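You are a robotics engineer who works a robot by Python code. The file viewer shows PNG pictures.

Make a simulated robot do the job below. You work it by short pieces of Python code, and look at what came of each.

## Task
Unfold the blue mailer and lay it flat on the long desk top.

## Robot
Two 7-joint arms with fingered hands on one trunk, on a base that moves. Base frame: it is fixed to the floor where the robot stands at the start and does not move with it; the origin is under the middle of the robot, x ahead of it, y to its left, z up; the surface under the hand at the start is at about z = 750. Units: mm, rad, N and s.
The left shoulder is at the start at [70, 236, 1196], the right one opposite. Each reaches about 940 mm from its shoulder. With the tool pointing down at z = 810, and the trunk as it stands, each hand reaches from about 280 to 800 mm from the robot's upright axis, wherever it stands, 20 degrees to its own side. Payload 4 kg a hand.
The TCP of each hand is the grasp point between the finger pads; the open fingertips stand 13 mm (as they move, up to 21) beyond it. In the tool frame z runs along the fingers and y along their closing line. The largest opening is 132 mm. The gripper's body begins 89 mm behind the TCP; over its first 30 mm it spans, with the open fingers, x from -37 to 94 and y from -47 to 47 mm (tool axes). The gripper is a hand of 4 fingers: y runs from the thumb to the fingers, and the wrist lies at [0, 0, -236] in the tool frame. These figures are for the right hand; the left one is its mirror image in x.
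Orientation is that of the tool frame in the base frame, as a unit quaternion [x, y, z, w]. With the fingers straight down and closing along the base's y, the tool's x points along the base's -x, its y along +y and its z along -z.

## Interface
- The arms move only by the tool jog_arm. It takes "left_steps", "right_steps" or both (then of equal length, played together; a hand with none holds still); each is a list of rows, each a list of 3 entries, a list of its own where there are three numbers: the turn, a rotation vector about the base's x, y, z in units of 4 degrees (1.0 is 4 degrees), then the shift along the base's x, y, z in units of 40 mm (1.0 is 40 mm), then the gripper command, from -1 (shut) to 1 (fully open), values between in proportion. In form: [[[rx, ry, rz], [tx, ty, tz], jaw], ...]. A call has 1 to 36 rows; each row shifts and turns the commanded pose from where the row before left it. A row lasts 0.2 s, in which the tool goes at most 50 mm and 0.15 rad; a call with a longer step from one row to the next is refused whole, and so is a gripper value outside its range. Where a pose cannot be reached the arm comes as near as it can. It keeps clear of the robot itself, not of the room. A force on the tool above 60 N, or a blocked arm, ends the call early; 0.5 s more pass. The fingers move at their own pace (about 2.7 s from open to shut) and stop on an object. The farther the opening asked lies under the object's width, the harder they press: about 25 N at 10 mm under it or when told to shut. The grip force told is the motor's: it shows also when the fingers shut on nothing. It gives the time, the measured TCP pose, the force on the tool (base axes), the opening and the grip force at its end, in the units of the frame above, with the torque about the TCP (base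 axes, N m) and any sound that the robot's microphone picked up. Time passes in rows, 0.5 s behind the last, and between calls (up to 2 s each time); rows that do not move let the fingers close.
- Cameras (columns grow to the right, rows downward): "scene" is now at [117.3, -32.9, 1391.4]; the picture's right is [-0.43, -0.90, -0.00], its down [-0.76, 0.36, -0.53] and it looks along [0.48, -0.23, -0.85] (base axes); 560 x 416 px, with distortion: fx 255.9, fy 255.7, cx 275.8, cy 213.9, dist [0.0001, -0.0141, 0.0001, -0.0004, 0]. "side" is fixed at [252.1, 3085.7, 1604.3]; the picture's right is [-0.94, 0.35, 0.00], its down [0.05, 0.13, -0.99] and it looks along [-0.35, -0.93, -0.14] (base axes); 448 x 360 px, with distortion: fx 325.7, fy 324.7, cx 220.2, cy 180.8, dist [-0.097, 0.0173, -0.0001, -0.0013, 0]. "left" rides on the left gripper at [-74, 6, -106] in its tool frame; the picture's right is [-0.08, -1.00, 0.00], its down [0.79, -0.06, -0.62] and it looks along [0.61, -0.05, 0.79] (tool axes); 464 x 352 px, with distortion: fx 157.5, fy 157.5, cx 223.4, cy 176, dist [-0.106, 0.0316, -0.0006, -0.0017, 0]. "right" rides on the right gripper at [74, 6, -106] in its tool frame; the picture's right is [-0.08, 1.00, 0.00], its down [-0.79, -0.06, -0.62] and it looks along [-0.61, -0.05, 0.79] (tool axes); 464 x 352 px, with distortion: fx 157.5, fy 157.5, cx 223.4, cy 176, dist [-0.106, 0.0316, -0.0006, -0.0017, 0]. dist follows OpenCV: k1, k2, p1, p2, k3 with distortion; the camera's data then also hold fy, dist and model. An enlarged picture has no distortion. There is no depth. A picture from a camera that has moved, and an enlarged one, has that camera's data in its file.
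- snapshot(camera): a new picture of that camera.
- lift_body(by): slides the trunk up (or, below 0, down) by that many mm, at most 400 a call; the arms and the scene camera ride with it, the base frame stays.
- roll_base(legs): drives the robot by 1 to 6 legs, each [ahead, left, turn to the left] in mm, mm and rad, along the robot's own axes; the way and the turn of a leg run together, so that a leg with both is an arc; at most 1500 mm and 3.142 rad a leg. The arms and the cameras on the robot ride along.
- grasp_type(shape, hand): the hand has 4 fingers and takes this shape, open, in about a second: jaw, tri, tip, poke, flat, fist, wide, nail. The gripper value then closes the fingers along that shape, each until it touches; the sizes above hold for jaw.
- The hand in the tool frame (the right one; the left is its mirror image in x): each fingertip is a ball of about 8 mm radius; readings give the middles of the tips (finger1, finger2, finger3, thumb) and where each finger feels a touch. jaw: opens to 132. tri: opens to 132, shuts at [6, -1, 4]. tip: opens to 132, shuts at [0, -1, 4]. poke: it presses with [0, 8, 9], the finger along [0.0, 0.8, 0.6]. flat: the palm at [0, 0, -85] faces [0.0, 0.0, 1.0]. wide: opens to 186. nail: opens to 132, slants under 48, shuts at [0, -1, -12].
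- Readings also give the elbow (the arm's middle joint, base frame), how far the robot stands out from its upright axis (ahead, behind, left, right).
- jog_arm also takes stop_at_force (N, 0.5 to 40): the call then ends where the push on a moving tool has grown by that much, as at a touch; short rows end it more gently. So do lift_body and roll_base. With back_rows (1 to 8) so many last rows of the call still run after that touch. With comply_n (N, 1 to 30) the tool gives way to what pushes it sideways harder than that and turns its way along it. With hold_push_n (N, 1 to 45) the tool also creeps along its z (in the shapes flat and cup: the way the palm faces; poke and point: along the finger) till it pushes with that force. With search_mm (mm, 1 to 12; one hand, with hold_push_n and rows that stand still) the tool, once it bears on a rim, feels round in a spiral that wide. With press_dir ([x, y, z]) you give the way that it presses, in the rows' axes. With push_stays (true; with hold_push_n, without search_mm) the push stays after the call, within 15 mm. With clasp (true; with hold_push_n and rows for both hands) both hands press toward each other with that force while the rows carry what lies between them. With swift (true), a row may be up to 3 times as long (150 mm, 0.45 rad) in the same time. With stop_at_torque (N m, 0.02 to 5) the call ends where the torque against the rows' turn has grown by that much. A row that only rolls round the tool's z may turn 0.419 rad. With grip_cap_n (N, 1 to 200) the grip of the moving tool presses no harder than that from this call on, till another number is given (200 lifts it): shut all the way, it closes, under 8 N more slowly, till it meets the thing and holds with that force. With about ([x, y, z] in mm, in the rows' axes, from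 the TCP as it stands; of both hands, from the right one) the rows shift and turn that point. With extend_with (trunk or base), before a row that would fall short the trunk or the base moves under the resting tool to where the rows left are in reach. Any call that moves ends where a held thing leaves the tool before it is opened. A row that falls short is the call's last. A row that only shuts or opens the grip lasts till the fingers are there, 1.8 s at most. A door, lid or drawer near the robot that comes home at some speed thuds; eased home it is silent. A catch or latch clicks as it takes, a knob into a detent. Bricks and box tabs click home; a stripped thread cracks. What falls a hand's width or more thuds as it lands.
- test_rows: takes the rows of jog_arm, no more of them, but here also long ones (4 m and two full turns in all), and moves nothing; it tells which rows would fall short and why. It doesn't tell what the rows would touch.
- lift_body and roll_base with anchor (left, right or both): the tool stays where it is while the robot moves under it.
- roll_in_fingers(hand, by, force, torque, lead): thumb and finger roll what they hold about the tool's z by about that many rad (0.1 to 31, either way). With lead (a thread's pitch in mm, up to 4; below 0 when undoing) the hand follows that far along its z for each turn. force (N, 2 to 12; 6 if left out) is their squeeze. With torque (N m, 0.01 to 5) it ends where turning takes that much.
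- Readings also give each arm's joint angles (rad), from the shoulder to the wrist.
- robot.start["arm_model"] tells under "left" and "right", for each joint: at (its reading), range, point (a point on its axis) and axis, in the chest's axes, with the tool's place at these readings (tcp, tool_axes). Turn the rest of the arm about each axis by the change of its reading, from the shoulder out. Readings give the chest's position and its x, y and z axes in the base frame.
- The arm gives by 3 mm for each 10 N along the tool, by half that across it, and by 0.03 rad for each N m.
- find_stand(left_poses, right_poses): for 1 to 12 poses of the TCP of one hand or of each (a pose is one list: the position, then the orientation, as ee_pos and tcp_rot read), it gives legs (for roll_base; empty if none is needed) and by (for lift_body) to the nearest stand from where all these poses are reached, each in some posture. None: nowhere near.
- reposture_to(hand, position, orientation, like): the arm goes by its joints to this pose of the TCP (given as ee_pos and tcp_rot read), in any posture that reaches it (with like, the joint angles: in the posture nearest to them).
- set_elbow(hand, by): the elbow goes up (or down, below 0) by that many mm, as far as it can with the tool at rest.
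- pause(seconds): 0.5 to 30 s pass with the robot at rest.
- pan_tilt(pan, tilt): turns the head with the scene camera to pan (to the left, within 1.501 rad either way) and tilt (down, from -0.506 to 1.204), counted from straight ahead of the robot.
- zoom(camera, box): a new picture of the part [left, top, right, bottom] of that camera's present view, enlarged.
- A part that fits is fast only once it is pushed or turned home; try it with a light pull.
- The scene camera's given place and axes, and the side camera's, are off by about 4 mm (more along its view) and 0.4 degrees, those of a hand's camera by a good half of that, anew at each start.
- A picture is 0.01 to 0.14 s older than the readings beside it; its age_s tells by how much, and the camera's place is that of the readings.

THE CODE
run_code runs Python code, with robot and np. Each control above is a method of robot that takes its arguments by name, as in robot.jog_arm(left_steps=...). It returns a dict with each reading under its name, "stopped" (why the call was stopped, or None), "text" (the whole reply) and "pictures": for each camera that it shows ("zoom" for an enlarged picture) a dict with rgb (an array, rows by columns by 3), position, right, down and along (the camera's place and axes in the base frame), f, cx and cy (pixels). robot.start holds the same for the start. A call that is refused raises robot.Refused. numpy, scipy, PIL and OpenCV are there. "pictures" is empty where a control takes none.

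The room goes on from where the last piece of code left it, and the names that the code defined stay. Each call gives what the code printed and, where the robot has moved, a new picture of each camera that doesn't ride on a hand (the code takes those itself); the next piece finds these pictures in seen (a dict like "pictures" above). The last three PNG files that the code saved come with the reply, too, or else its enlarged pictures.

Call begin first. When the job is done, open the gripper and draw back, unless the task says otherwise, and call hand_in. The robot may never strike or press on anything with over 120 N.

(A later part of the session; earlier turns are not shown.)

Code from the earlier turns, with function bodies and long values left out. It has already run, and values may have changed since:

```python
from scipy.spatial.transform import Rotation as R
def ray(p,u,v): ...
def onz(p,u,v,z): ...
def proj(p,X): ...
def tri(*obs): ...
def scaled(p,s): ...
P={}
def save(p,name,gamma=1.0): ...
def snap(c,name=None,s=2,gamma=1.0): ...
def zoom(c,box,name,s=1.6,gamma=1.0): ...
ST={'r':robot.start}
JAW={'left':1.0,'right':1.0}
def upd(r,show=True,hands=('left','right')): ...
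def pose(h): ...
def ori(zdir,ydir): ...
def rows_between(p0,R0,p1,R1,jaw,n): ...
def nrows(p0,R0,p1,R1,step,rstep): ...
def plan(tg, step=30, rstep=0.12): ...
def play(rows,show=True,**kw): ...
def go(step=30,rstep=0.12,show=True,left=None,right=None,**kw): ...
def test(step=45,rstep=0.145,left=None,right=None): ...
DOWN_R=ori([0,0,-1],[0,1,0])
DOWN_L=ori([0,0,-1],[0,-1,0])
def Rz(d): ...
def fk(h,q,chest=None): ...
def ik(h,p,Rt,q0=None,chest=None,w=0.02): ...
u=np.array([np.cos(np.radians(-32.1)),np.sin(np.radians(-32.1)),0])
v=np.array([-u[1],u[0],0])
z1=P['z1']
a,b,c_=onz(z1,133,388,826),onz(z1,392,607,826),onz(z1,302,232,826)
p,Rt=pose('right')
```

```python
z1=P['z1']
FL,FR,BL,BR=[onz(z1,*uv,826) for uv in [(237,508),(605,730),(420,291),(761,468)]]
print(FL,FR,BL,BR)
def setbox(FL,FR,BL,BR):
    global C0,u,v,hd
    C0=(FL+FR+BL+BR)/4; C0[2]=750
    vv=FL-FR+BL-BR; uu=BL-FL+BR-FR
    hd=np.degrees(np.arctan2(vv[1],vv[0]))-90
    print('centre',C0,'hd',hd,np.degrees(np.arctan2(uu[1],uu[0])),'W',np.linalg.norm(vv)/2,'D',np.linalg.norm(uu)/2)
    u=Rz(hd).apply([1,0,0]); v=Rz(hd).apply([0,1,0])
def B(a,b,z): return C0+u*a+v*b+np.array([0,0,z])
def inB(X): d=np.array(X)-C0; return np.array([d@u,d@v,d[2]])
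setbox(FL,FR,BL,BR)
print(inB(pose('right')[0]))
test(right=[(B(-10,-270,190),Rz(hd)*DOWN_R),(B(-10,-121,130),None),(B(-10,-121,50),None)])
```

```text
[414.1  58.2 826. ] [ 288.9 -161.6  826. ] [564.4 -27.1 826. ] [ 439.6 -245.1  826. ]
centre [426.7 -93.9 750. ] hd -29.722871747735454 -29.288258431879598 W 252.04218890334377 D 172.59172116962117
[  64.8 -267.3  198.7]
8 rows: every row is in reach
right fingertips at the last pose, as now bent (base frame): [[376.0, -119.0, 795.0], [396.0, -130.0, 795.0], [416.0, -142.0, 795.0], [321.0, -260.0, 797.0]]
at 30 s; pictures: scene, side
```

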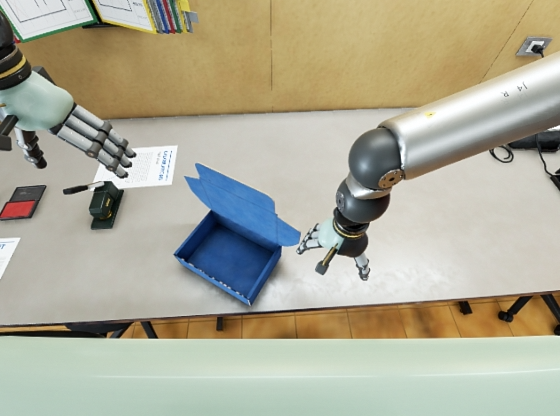

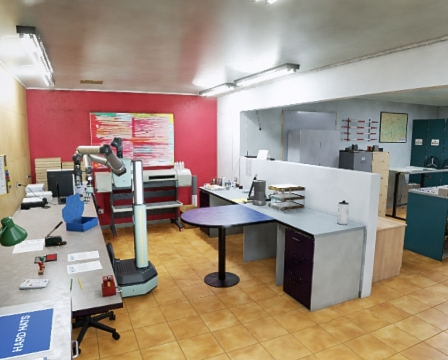

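```python
go(step=20,right=[(B(-10,-275,190),Rz(hd)*DOWN_R,-0.2),(B(-10,-121,120),None)])
go(right=(B(-10,-121,110),Rz(hd)*DOWN_R))
snap('right',gamma=0.7)
zoom('scene',[160,150,320,320],'z1',gamma=0.7,s=2)
```

```text
right [ 358.3 -194.3  870.3] F [ 0.2  0.6 -0.5] M [0.0, 0.02, -0.03] w 52.9 g 0.0
right [ 359.  -193.4  860.1] F [ 0.7 -0.7 -0.5] M [-0.02, 0.0, 0.0] w 52.9 g 0.0
at 34 s; pictures: scene, side, right.png, z1.png
```

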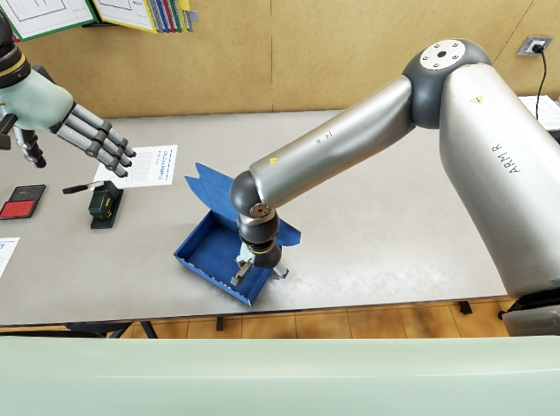

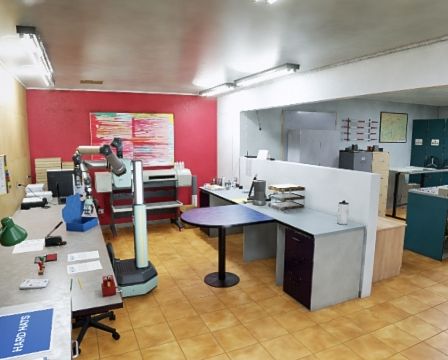

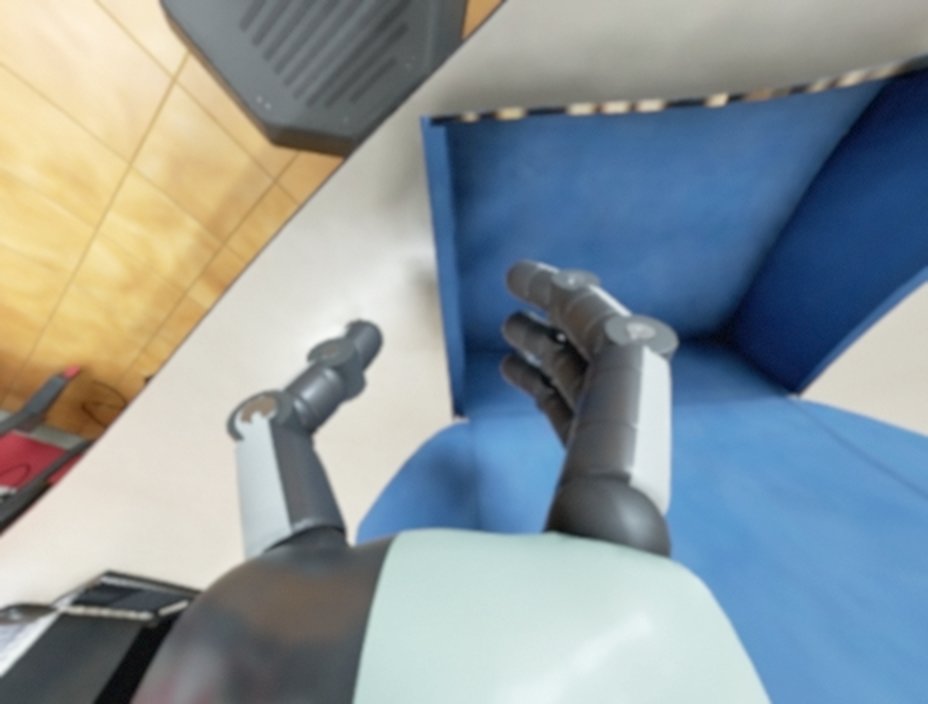

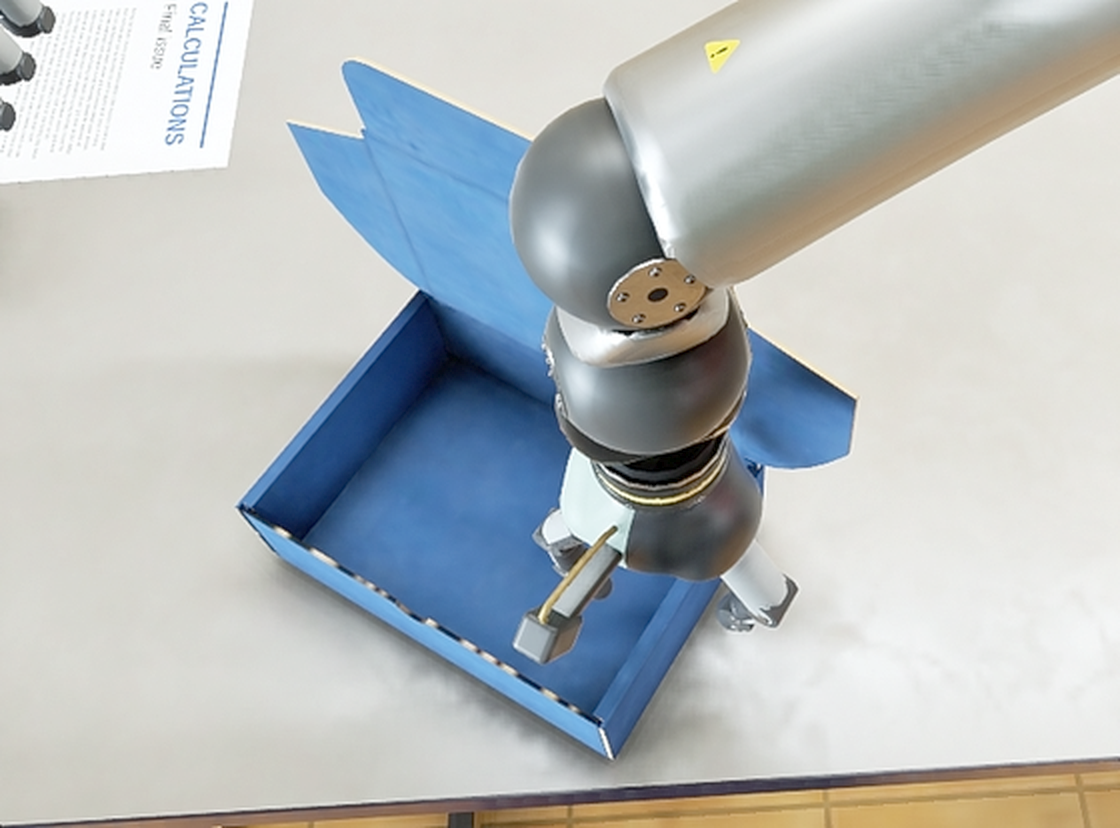

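```python
def still(h,jaw,n=1,**kw):
    return play({h:[[[0,0,0],[0,0,0],jaw]]*n},**kw)
go(step=12,right=(B(-10,-121,50),None))
still('right',-1,4,grip_cap_n=10)
print(ST['r']['right_fingertips'])
C1=np.array([520,-240,750.])
go(step=12,rstep=0.04,right=(C1+[-10,-121,51],DOWN_R))
snap('right',gamma=0.7)
```

```text
right [ 357.9 -195.1  799.5] F [ 0.3  0.5 -0.6] M [-0.01, 0.02, 0.0] w 52.9 g 0.1
right [ 357.7 -194.8  799.7] F [ 0.   0.2 -0.1] M [0.05, -0.01, 0.05] w 7.4 g 10.4
  right_touch [[23.0, 4.0, 4.1], [-0.2, 4.0, 6.5], [-23.7, 4.6, 4.2], [0.3, -5.7, 2.7]]
[[23.1, 10.9, 4.1], [-0.7, 9.6, 6.0], [-22.9, 9.8, 4.7], [-0.1, -13.2, 3.0]]
right [ 510. -360.  802.] F [ 0.6 -0.1 -0.4] M [0.03, -0.02, 0.01] w 6.4 g 10.0
  right_touch [[22.3, 3.8, 2.8], [0.4, 4.0, 6.3], [-23.8, 3.0, 5.6], [-0.3, -6.3, 3.2]]
at 43 s; pictures: scene, side, right.png
```

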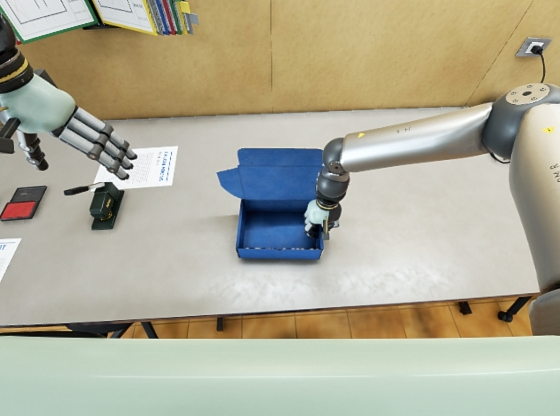

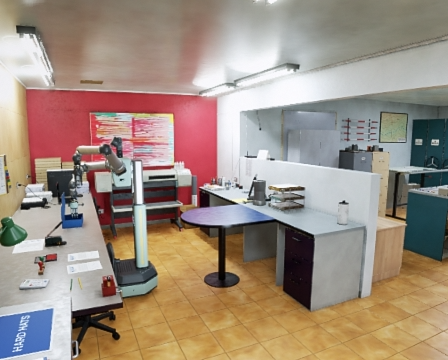

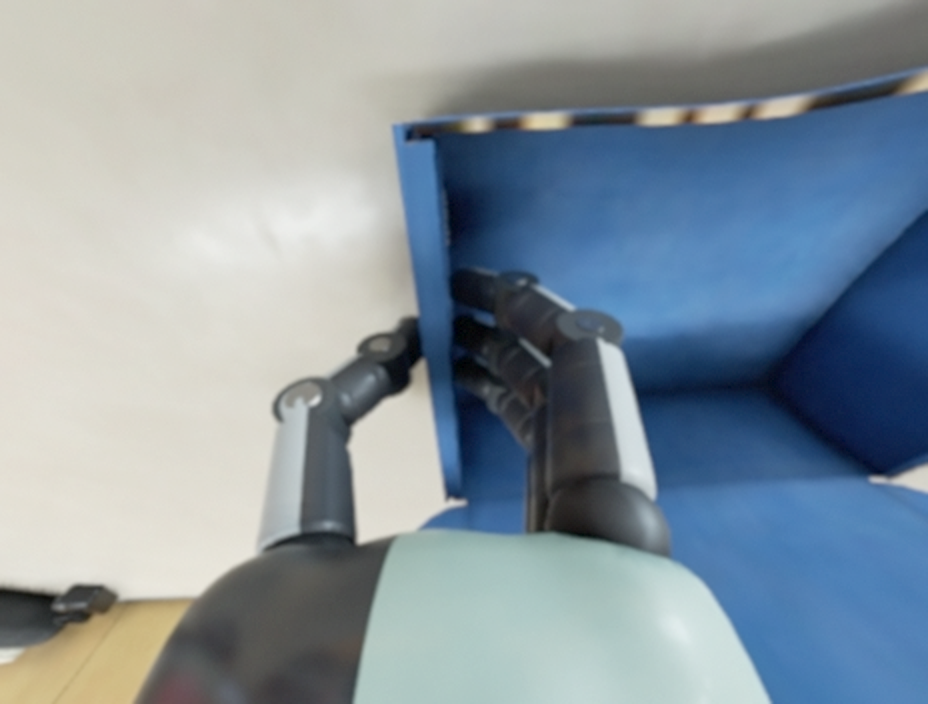

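```python
zoom('right',[180,50,260,130],'z2',gamma=0.5)
go(step=12,right=(C1+[-10,-121,49],DOWN_R))
still('right',-0.2,3)
go(step=15,right=(C1+[-10,-121,110],DOWN_R))
go(step=15,right=(C1+[-10,-60,110],DOWN_R,1))
still('right',1,1)
snap('right',gamma=0.6)
zoom('scene',[225,185,335,275],'z1',gamma=0.6,s=2)
```

```text
right [ 510.7 -358.7  799.8] F [-0.6 -0.1  3.6] M [-0.01, -0.01, 0.02] w 6.4 g 9.9
  right_touch [[22.9, 4.0, 3.2], [-0.5, 3.6, 5.8], [-22.9, 3.2, 5.2], [-0.3, -5.3, 3.4]]
right [ 510.6 -359.   800.1] F [ 0.3 -0.3  0. ] M [-0.06, -0.02, -0.02] w 51.4 g 0.1
right [ 508.  -362.4  858.9] F [ 0.3  0.  -0.3] M [0.03, 0.01, -0.01] w 51.4 g 0.2
right [ 510.9 -298.4  859. ] F [-0.2  0.6 -0.1] M [-0.01, 0.02, 0.02] w 123.1 g 0.0
right [ 511.1 -298.5  859.2] F [ 1.  -0.4  1. ] M [0.01, 0.0, -0.01] w 130.7 g 0.1
at 49 s; pictures: scene, side, z2.png, right.png, z1.png
```

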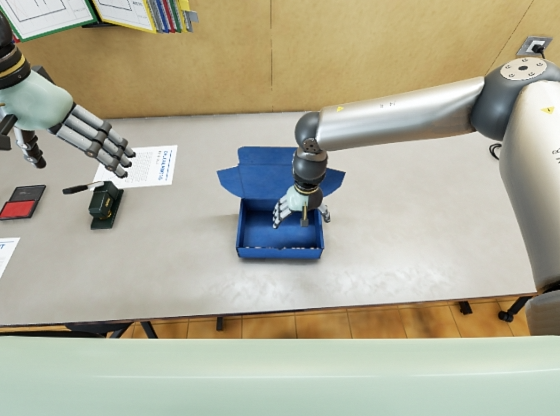

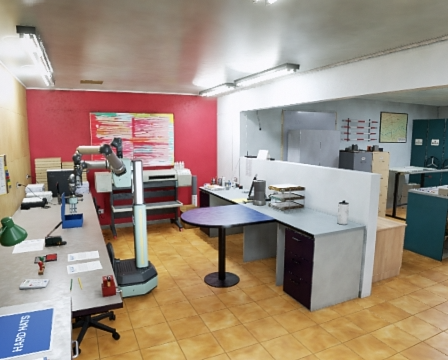

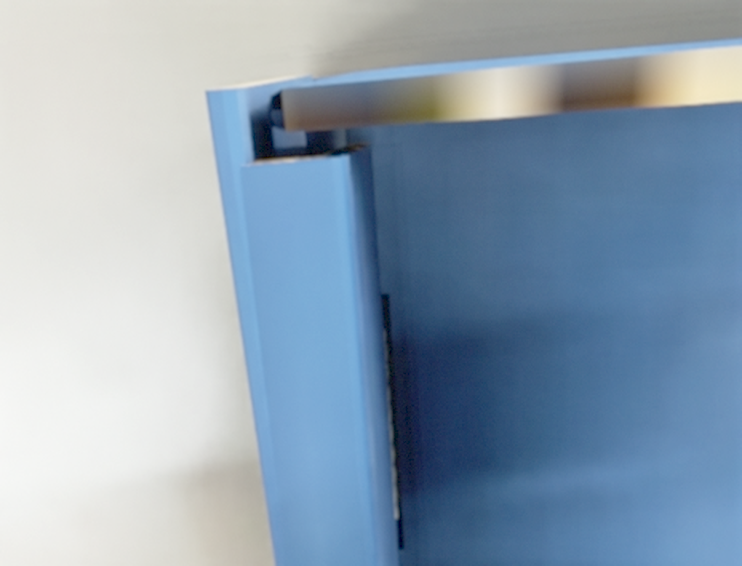

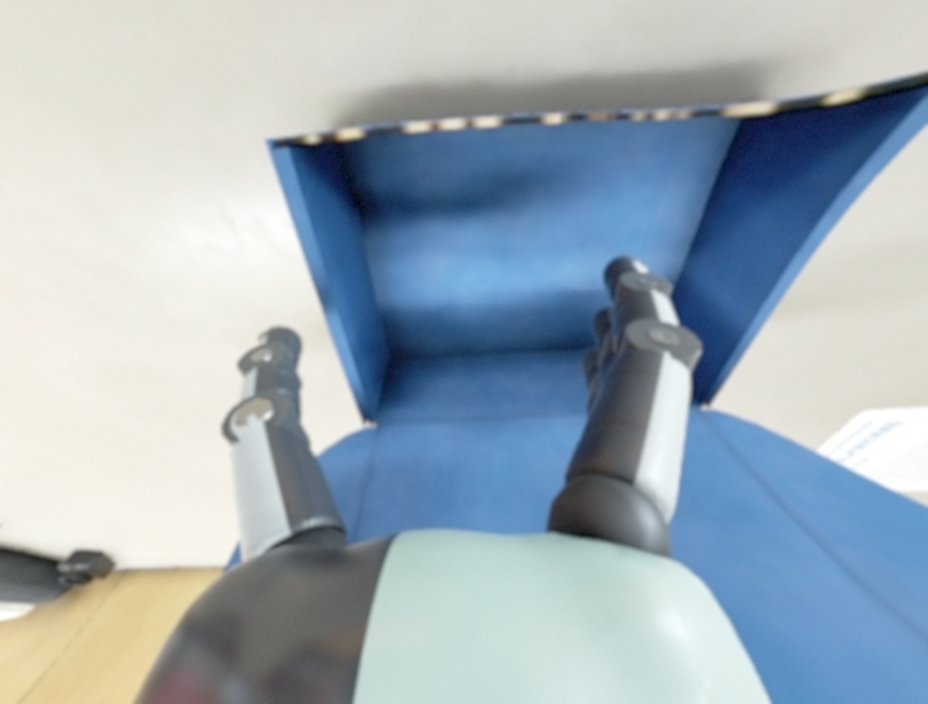

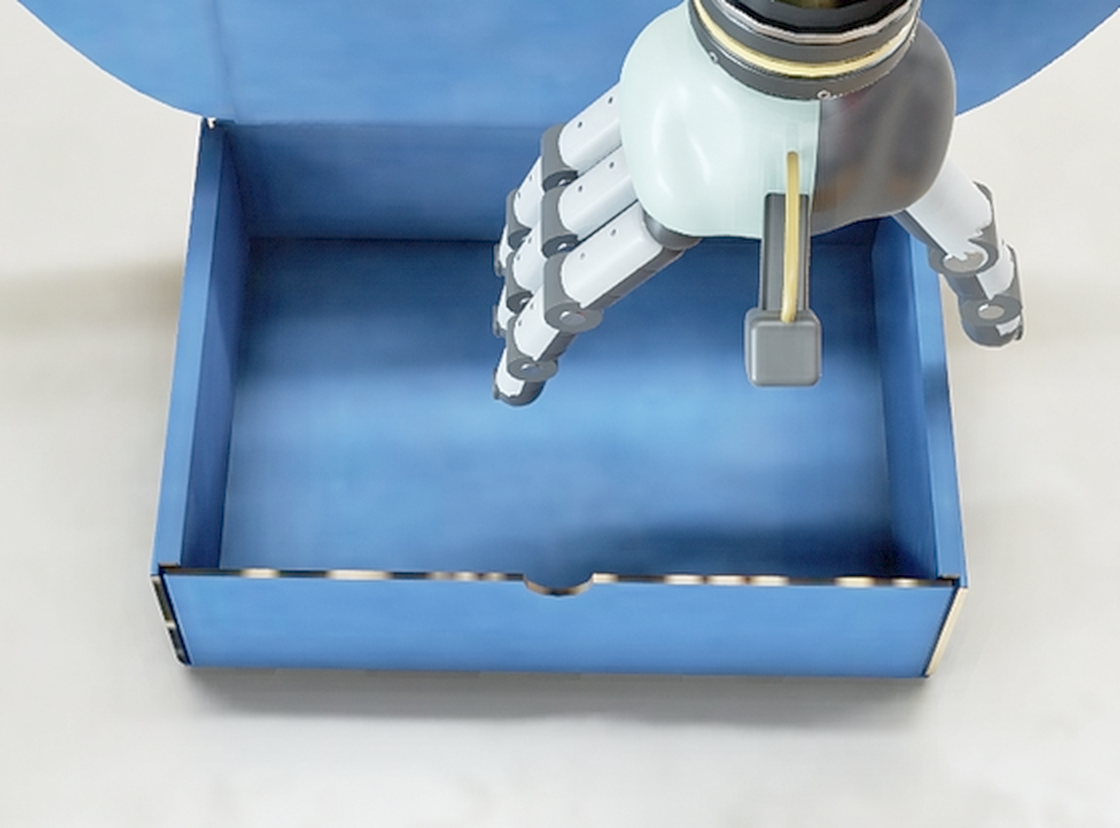

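```python
zoom('right',[120,60,240,220],'z1',gamma=0.45,s=2.2)
zoom('right',[310,40,450,210],'z2',gamma=0.45,s=2.2)
zoom('right',[125,60,200,120],'z3',gamma=0.45,s=2.2)
```

```text
at 49 s; pictures: z1.png, z2.png, z3.png
```

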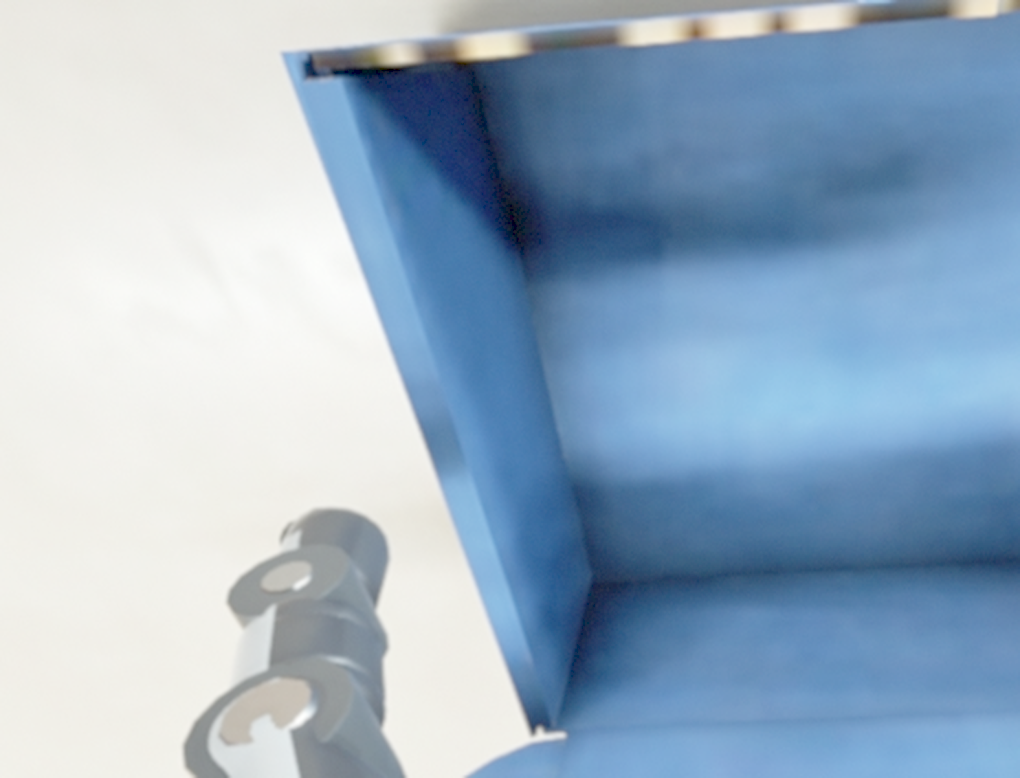

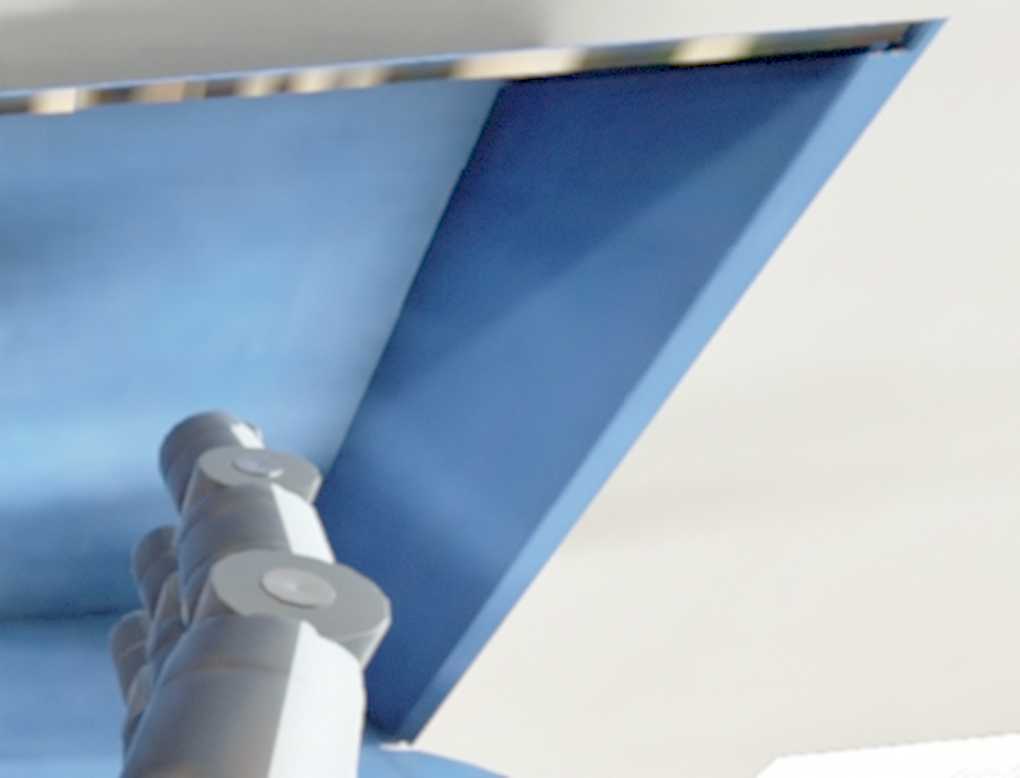

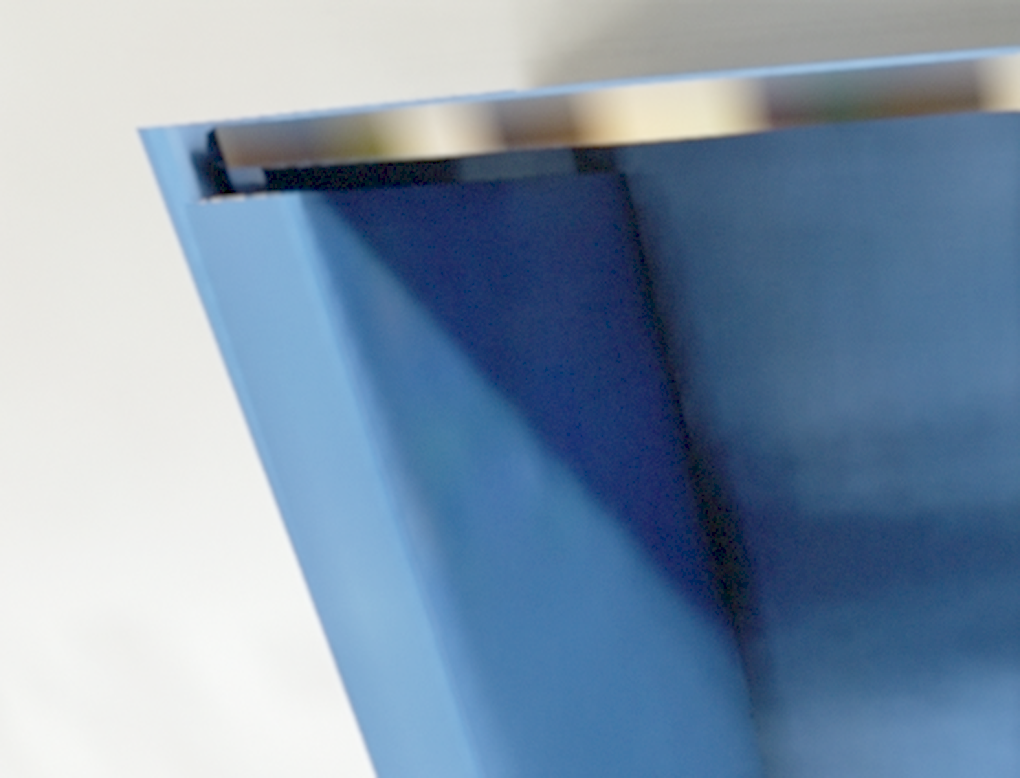

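```python
def tips(h):
    p,Rt=pose(h); return Rt.apply(np.array(ST['r'][h+'_fingertips']))+p
go(step=15,right=([510,-300,860],DOWN_R,-1))
still('right',-1,3)
go(step=15,right=([510,-300,780],DOWN_R))
go(step=2,right=([510,-300,755],DOWN_R),stop_at_force=2)
print(tips('right'))
go(step=15,right=[([510,-300,860],DOWN_R),([510,-369,850],DOWN_R)])
go(step=2,right=([510,-369,828],DOWN_R),stop_at_force=2)
print(tips('right'))
go(step=15,right=([510,-360,860],DOWN_R))
```

```text
right [ 509.9 -299.5  862.5] F [ 0.6 -0.4  0. ] M [-0.02, 0.04, -0.01] w 120.3 g 0.1
right [ 509.7 -299.3  862.3] F [ 0.5  0.  -0.4] M [0.01, 0.03, 0.03] w 88.6 g 0.0
right [ 511.6 -300.1  777.7] F [-0.2  0.5 -1.7] M [0.01, -0.01, -0.03] w 39.3 g 0.0
STOPPED: stopped in row 7 (right hand): the force on the tool changed by as much as was asked; the commanded pose now lies on the row's line, as far along as the tool got
right [ 509.9 -302.4  768.8] F [0.  0.  0.3] M [-0.02, 0.05, 0.0] w 0.0 g 10.4
[[ 487.7 -303.8  765.9]
 [ 510.2 -296.5  763. ]
 [ 532.8 -304.1  765.2]
 [ 510.6 -309.5  766.1]]
right [ 510.1 -369.5  848.8] F [0.1 0.5 0.4] M [0.01, 0.0, -0.02] w 0.0 g 9.8
STOPPED: stopped in row 8 (right hand): the force on the tool changed by as much as was asked; the commanded pose now lies on the row's line, as far along as the tool got
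right [ 509.7 -368.8  838.4] F [ 0.  -0.9 -0.7] M [-0.02, 0.0, -0.02] w 0.0 g 10.3
[[ 487.5 -369.8  835.6]
 [ 510.1 -362.9  832.6]
 [ 532.6 -370.9  834.7]
 [ 509.3 -374.2  835.3]]
right [ 510.1 -359.   859.6] F [-0.3  0.3  0.7] M [0.0, 0.0, -0.01] w 0.0 g 9.8
at 61 s; pictures: scene, side
```

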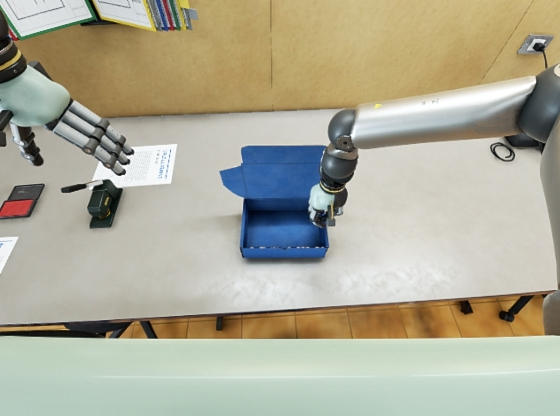

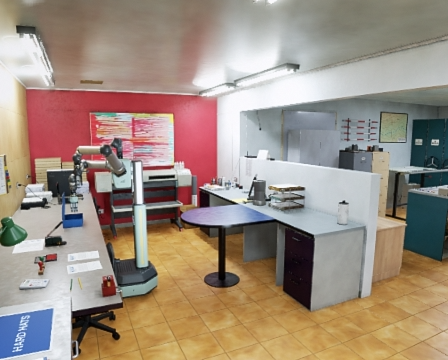

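```python
def grip(h,jaw,**kw):
    for i in range(5):
        w0=ST['r'][h+'_gripper_width']
        r=still(h,jaw,3,show=False,**kw)
        if abs(r[h+'_gripper_width']-w0)<0.6: break
    return upd(r,True,(h,))
grip('right',-0.3)
q,e,m=ik('left',np.array([480,40,980]),DOWN_L,[1.51,0.4,-2.01,1.55,-1.1,-0.05,1.16]); print(q.round(2).tolist(),e,m)
r=robot.reposture_to(hand='left',position=[480,40,980],orientation=DOWN_L.as_quat().tolist(),like=q.tolist()); upd(r); print(r['left_joint angles'],r['chest position'])
go(right=([500,-450,900],DOWN_R))
zoom('scene',[225,180,345,275],'z1',gamma=0.6,s=2)
```

```text
right [ 510.3 -359.1  859.5] F [ 0.3 -0.1  0. ] M [0.02, 0.03, -0.02] w 45.4 g 0.2
[2.02, 0.83, -2.17, 1.99, -1.22, 0.17, 1.1] 0.00011619638007543511 0.8465473517482507
left [480.2  41.7 979.8] F [ 0.1 -0.4 -0.7] M [0.03, -0.05, -0.05] w 132.0 g 0.0
right [ 510.5 -360.3  859.4] F [ 0.2  0.1 -0.4] M [0.0, -0.01, 0.0] w 45.4 g 0.1
[2.021, 0.836, -2.173, 1.998, -1.216, 0.162, 1.1] [4.7, -228.6, 1292.6]
right [ 500.6 -448.4  900.4] F [0.  0.2 0.2] M [0.01, -0.02, 0.0] w 45.4 g 0.1
at 67 s; pictures: scene, side, z1.png
```

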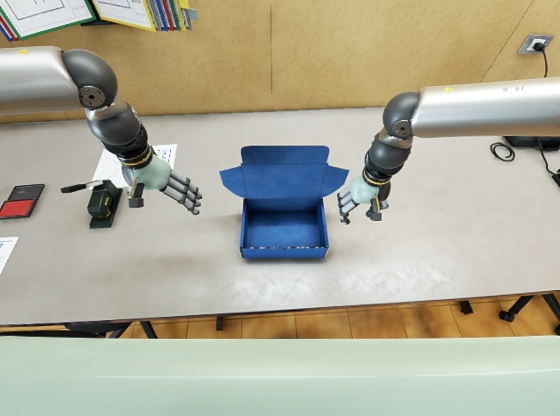

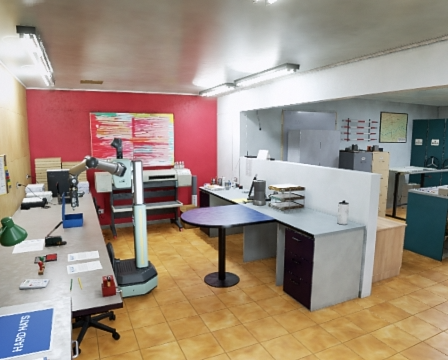

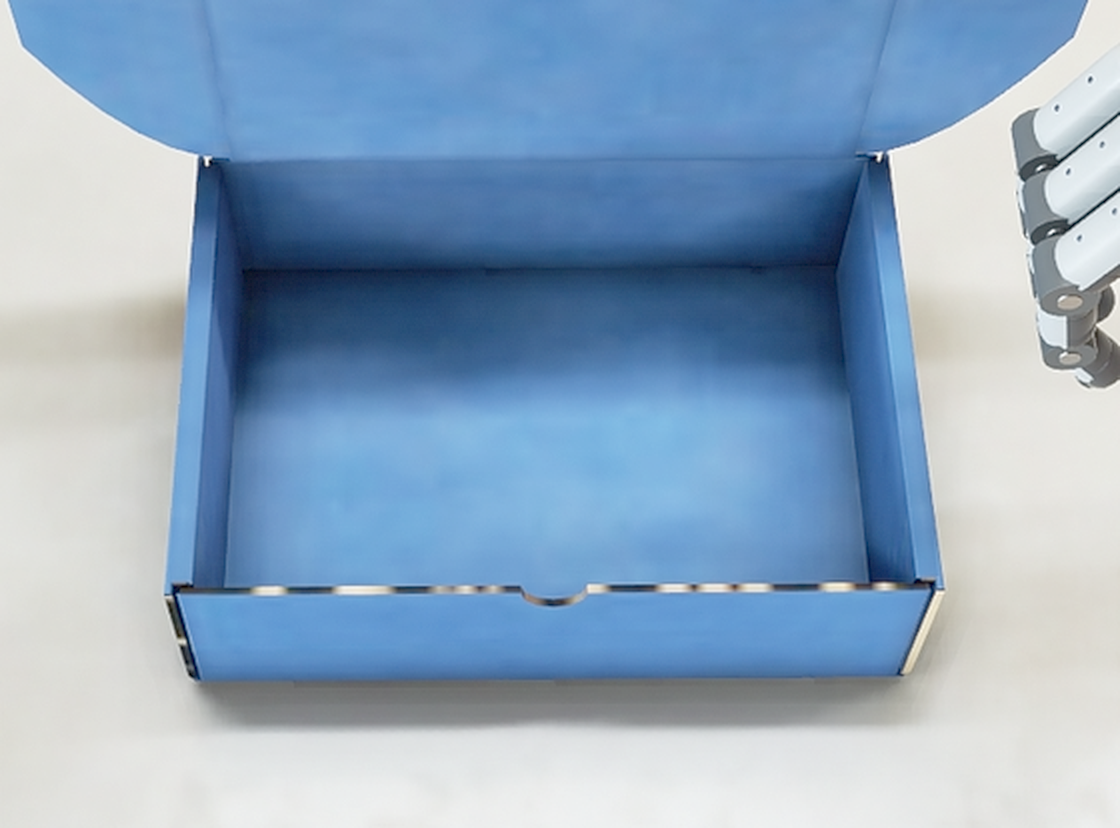

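```python
z1=P['z1']
FL,FR,BL,BR=[onz(z1,*uv,825) for uv in [(164,594),(944,590),(198,156),(889,153)]]
print(FL,FR,BL,BR); setbox(FL,FR,BL,BR)
def Rx(d): return R.from_euler('x',d,degrees=True)
def Ry(d): return R.from_euler('y',d,degrees=True)
def RB(rx=0,h='right',ry=0,rz=0): return Rz(hd)*Rx(rx)*Ry(ry)*Rz(rz)*(DOWN_R if h=='right' else DOWN_L)
def at(pt,Rt,off): return np.array(pt)-Rt.apply(off)
Rt=RB(-10); mid=[0,-1.5,4.5]
go(step=20,right=[(B(-5,-200,130),Rt),(at(B(-5,-121,110),Rt,mid),Rt)])
go(step=10,right=(at(B(-5,-121,62),Rt,mid),Rt))
print(np.array([inB(t) for t in tips('right')]))
snap('right',gamma=0.6)
```

```text
[ 431.1 -127.   825. ] [ 432.6 -380.4  825. ] [ 606.5 -126.1  825. ] [ 608.  -379.8  825. ]
centre [ 519.5 -253.3  750. ] hd 0.3446810778782634 0.2584911937493053 W 253.51781203811964 D 175.35109444549335
right [ 514.9 -373.1  865.3] F [ 0.  -0.1  0.4] M [0.01, -0.02, -0.01] w 45.4 g 0.1
right [ 515.6 -372.6  815.6] F [-0.2  0.5  0.3] M [0.03, -0.01, -0.02] w 45.4 g 0.0
[[ -27.8  -89.9   55.4]
 [  -5.   -89.7   55.8]
 [  18.8  -89.8   55.1]
 [  -4.2 -153.    67.7]]
at 70 s; pictures: scene, side, right.png
```

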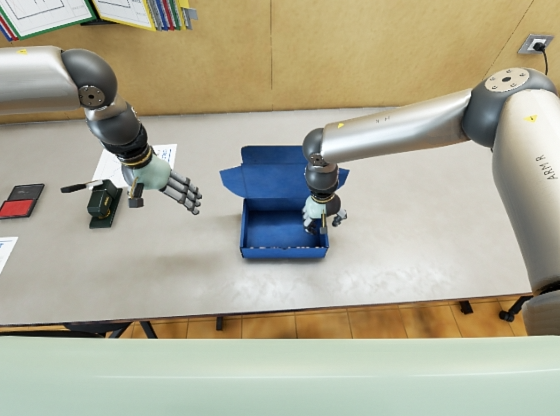

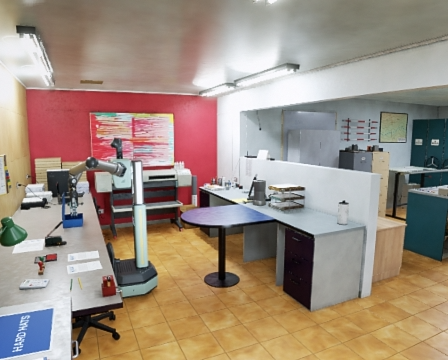

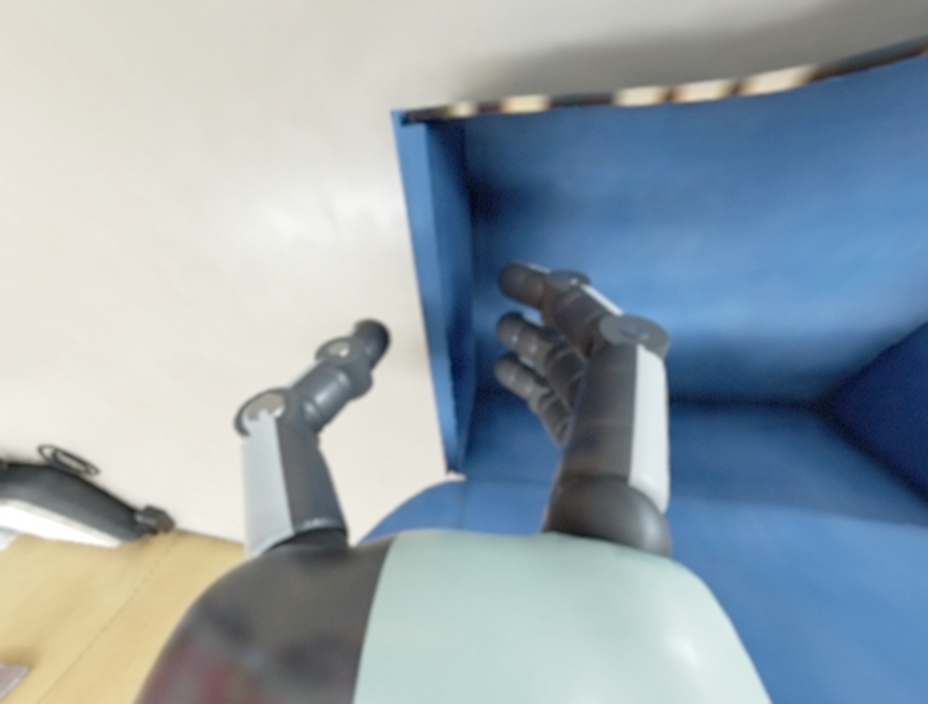

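```python
grip('right',-1,grip_cap_n=15)
print(np.array([inB(t) for t in tips('right')]))
zoom('right',[175,35,275,135],'z1',gamma=0.5)
def roll(h,deg,pt,n,shift=(0,0,0),axis=None,**kw):
    ax=u if axis is None else np.array(axis)
    p,_=pose(h)
    rows=[[(ax*deg/n/4).tolist(),(np.array(shift)/n/40).tolist(),JAW[h]]]*n
    return play({h:rows},about=(np.array(pt)-p).tolist(),**kw)
for k in range(2):
    th=tips('right')[3]
    roll('right',10,th+v*7,4,shift=(0,0,-0.3))
    print(np.array([inB(t) for t in tips('right')]))
zoom('right',[175,35,275,135],'z2',gamma=0.5)
snap('right',gamma=0.6)
```

```text
right [ 515.5 -372.9  815.7] F [-0.6 -0.6  0.9] M [0.03, -0.01, 0.0] w 6.1 g 15.0
  right_touch [[22.9, 5.8, 6.6], [-0.1, 6.3, 5.9], [-22.6, 6.0, 6.5], [0.3, -4.8, 1.6]]
[[ -28.4 -109.4   58.5]
 [  -4.2 -109.    58.7]
 [  17.7 -108.2   58.4]
 [  -4.6 -131.4   65. ]]
right [ 515.4 -373.4  817.1] F [-0.1  0.  -0.8] M [-0.01, -0.01, -0.01] w 6.7 g 14.7
  right_touch [[23.4, 6.3, 5.2], [-0.1, 6.1, 4.4], [-22.9, 6.0, 5.0], [0.3, -4.6, 2.5]]
[[ -27.5 -108.2   62. ]
 [  -4.4 -108.    62.1]
 [  17.6 -107.6   61.9]
 [  -4.7 -131.5   63.8]]
right [ 515.4 -373.8  817. ] F [ 0.3 -0.4 -1. ] M [-0.09, -0.01, 0.02] w 6.3 g 15.0
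  right_touch [[22.8, 6.9, 4.1], [0.9, 5.6, 3.4], [-22.7, 6.3, 3.4], [-0.5, -2.4, 4.3]]
[[ -27.6 -108.    64.2]
 [  -4.4 -107.    63.4]
 [  17.5 -107.2   63.8]
 [  -4.1 -130.3   63.5]]
at 76 s; pictures: scene, side, z1.png, z2.png, right.png
```

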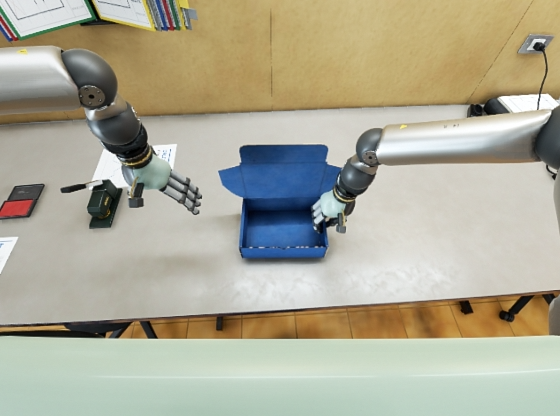

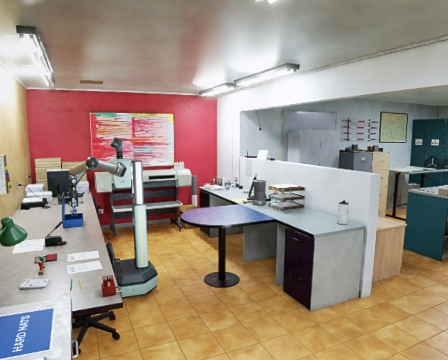

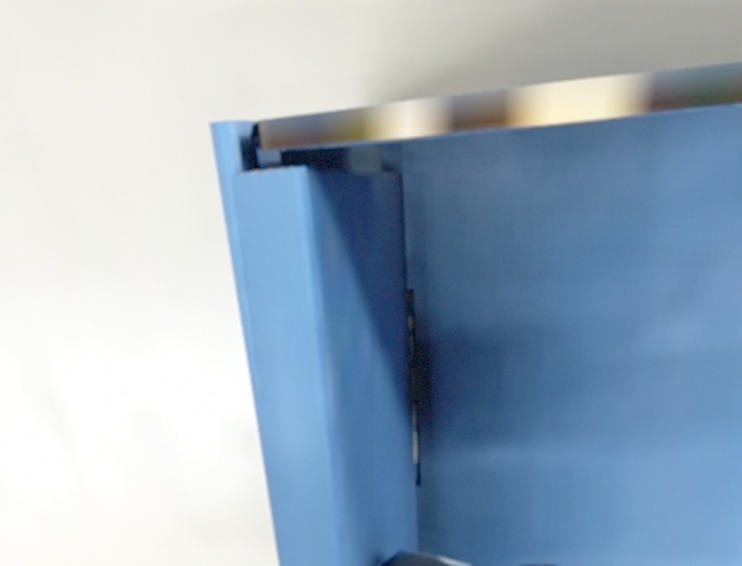

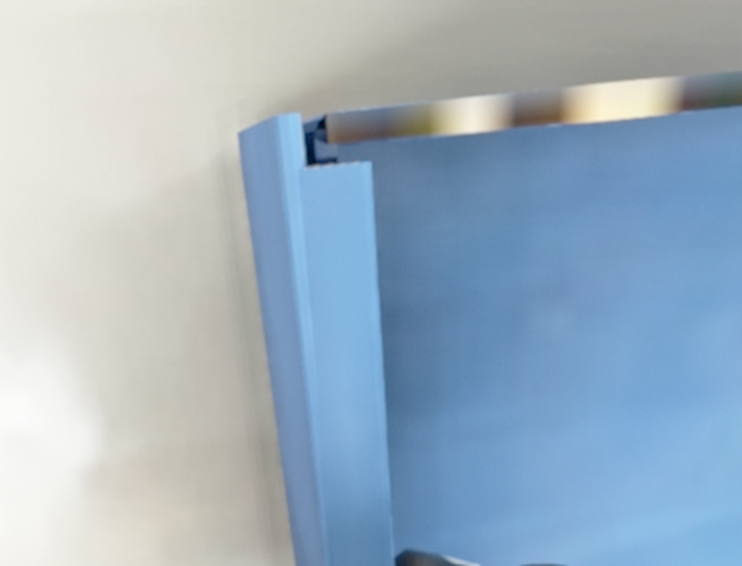

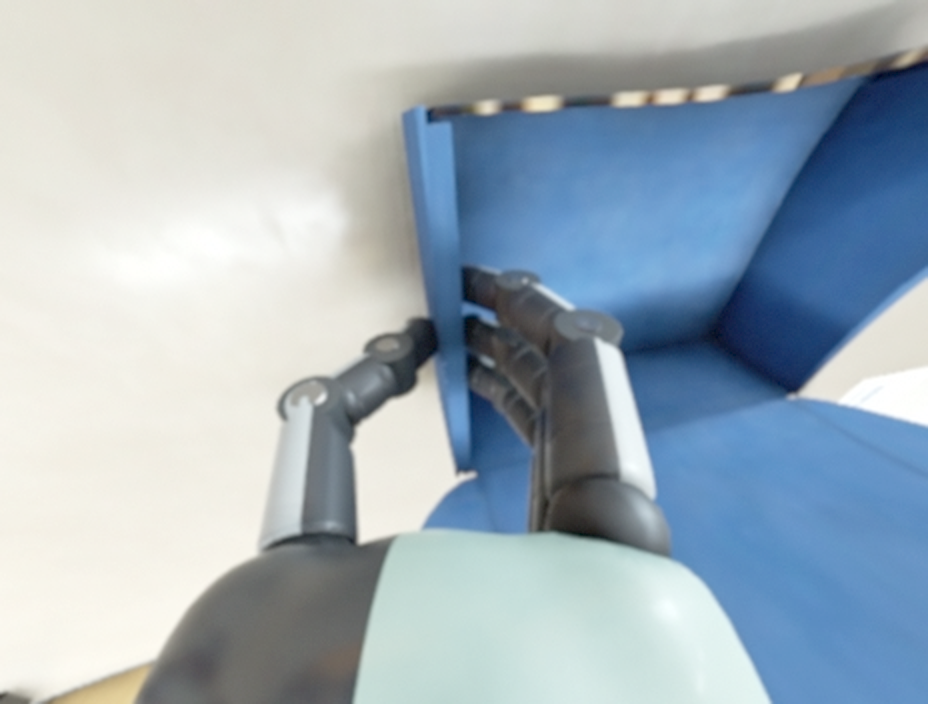

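```python
zoom('scene',[225,180,345,275],'z1',gamma=0.6,s=2)
snap('left',gamma=0.6)
zoom('scene',[305,225,345,265],'z2',gamma=0.6,s=2)
```

```text
at 76 s; pictures: z1.png, left.png, z2.png
```

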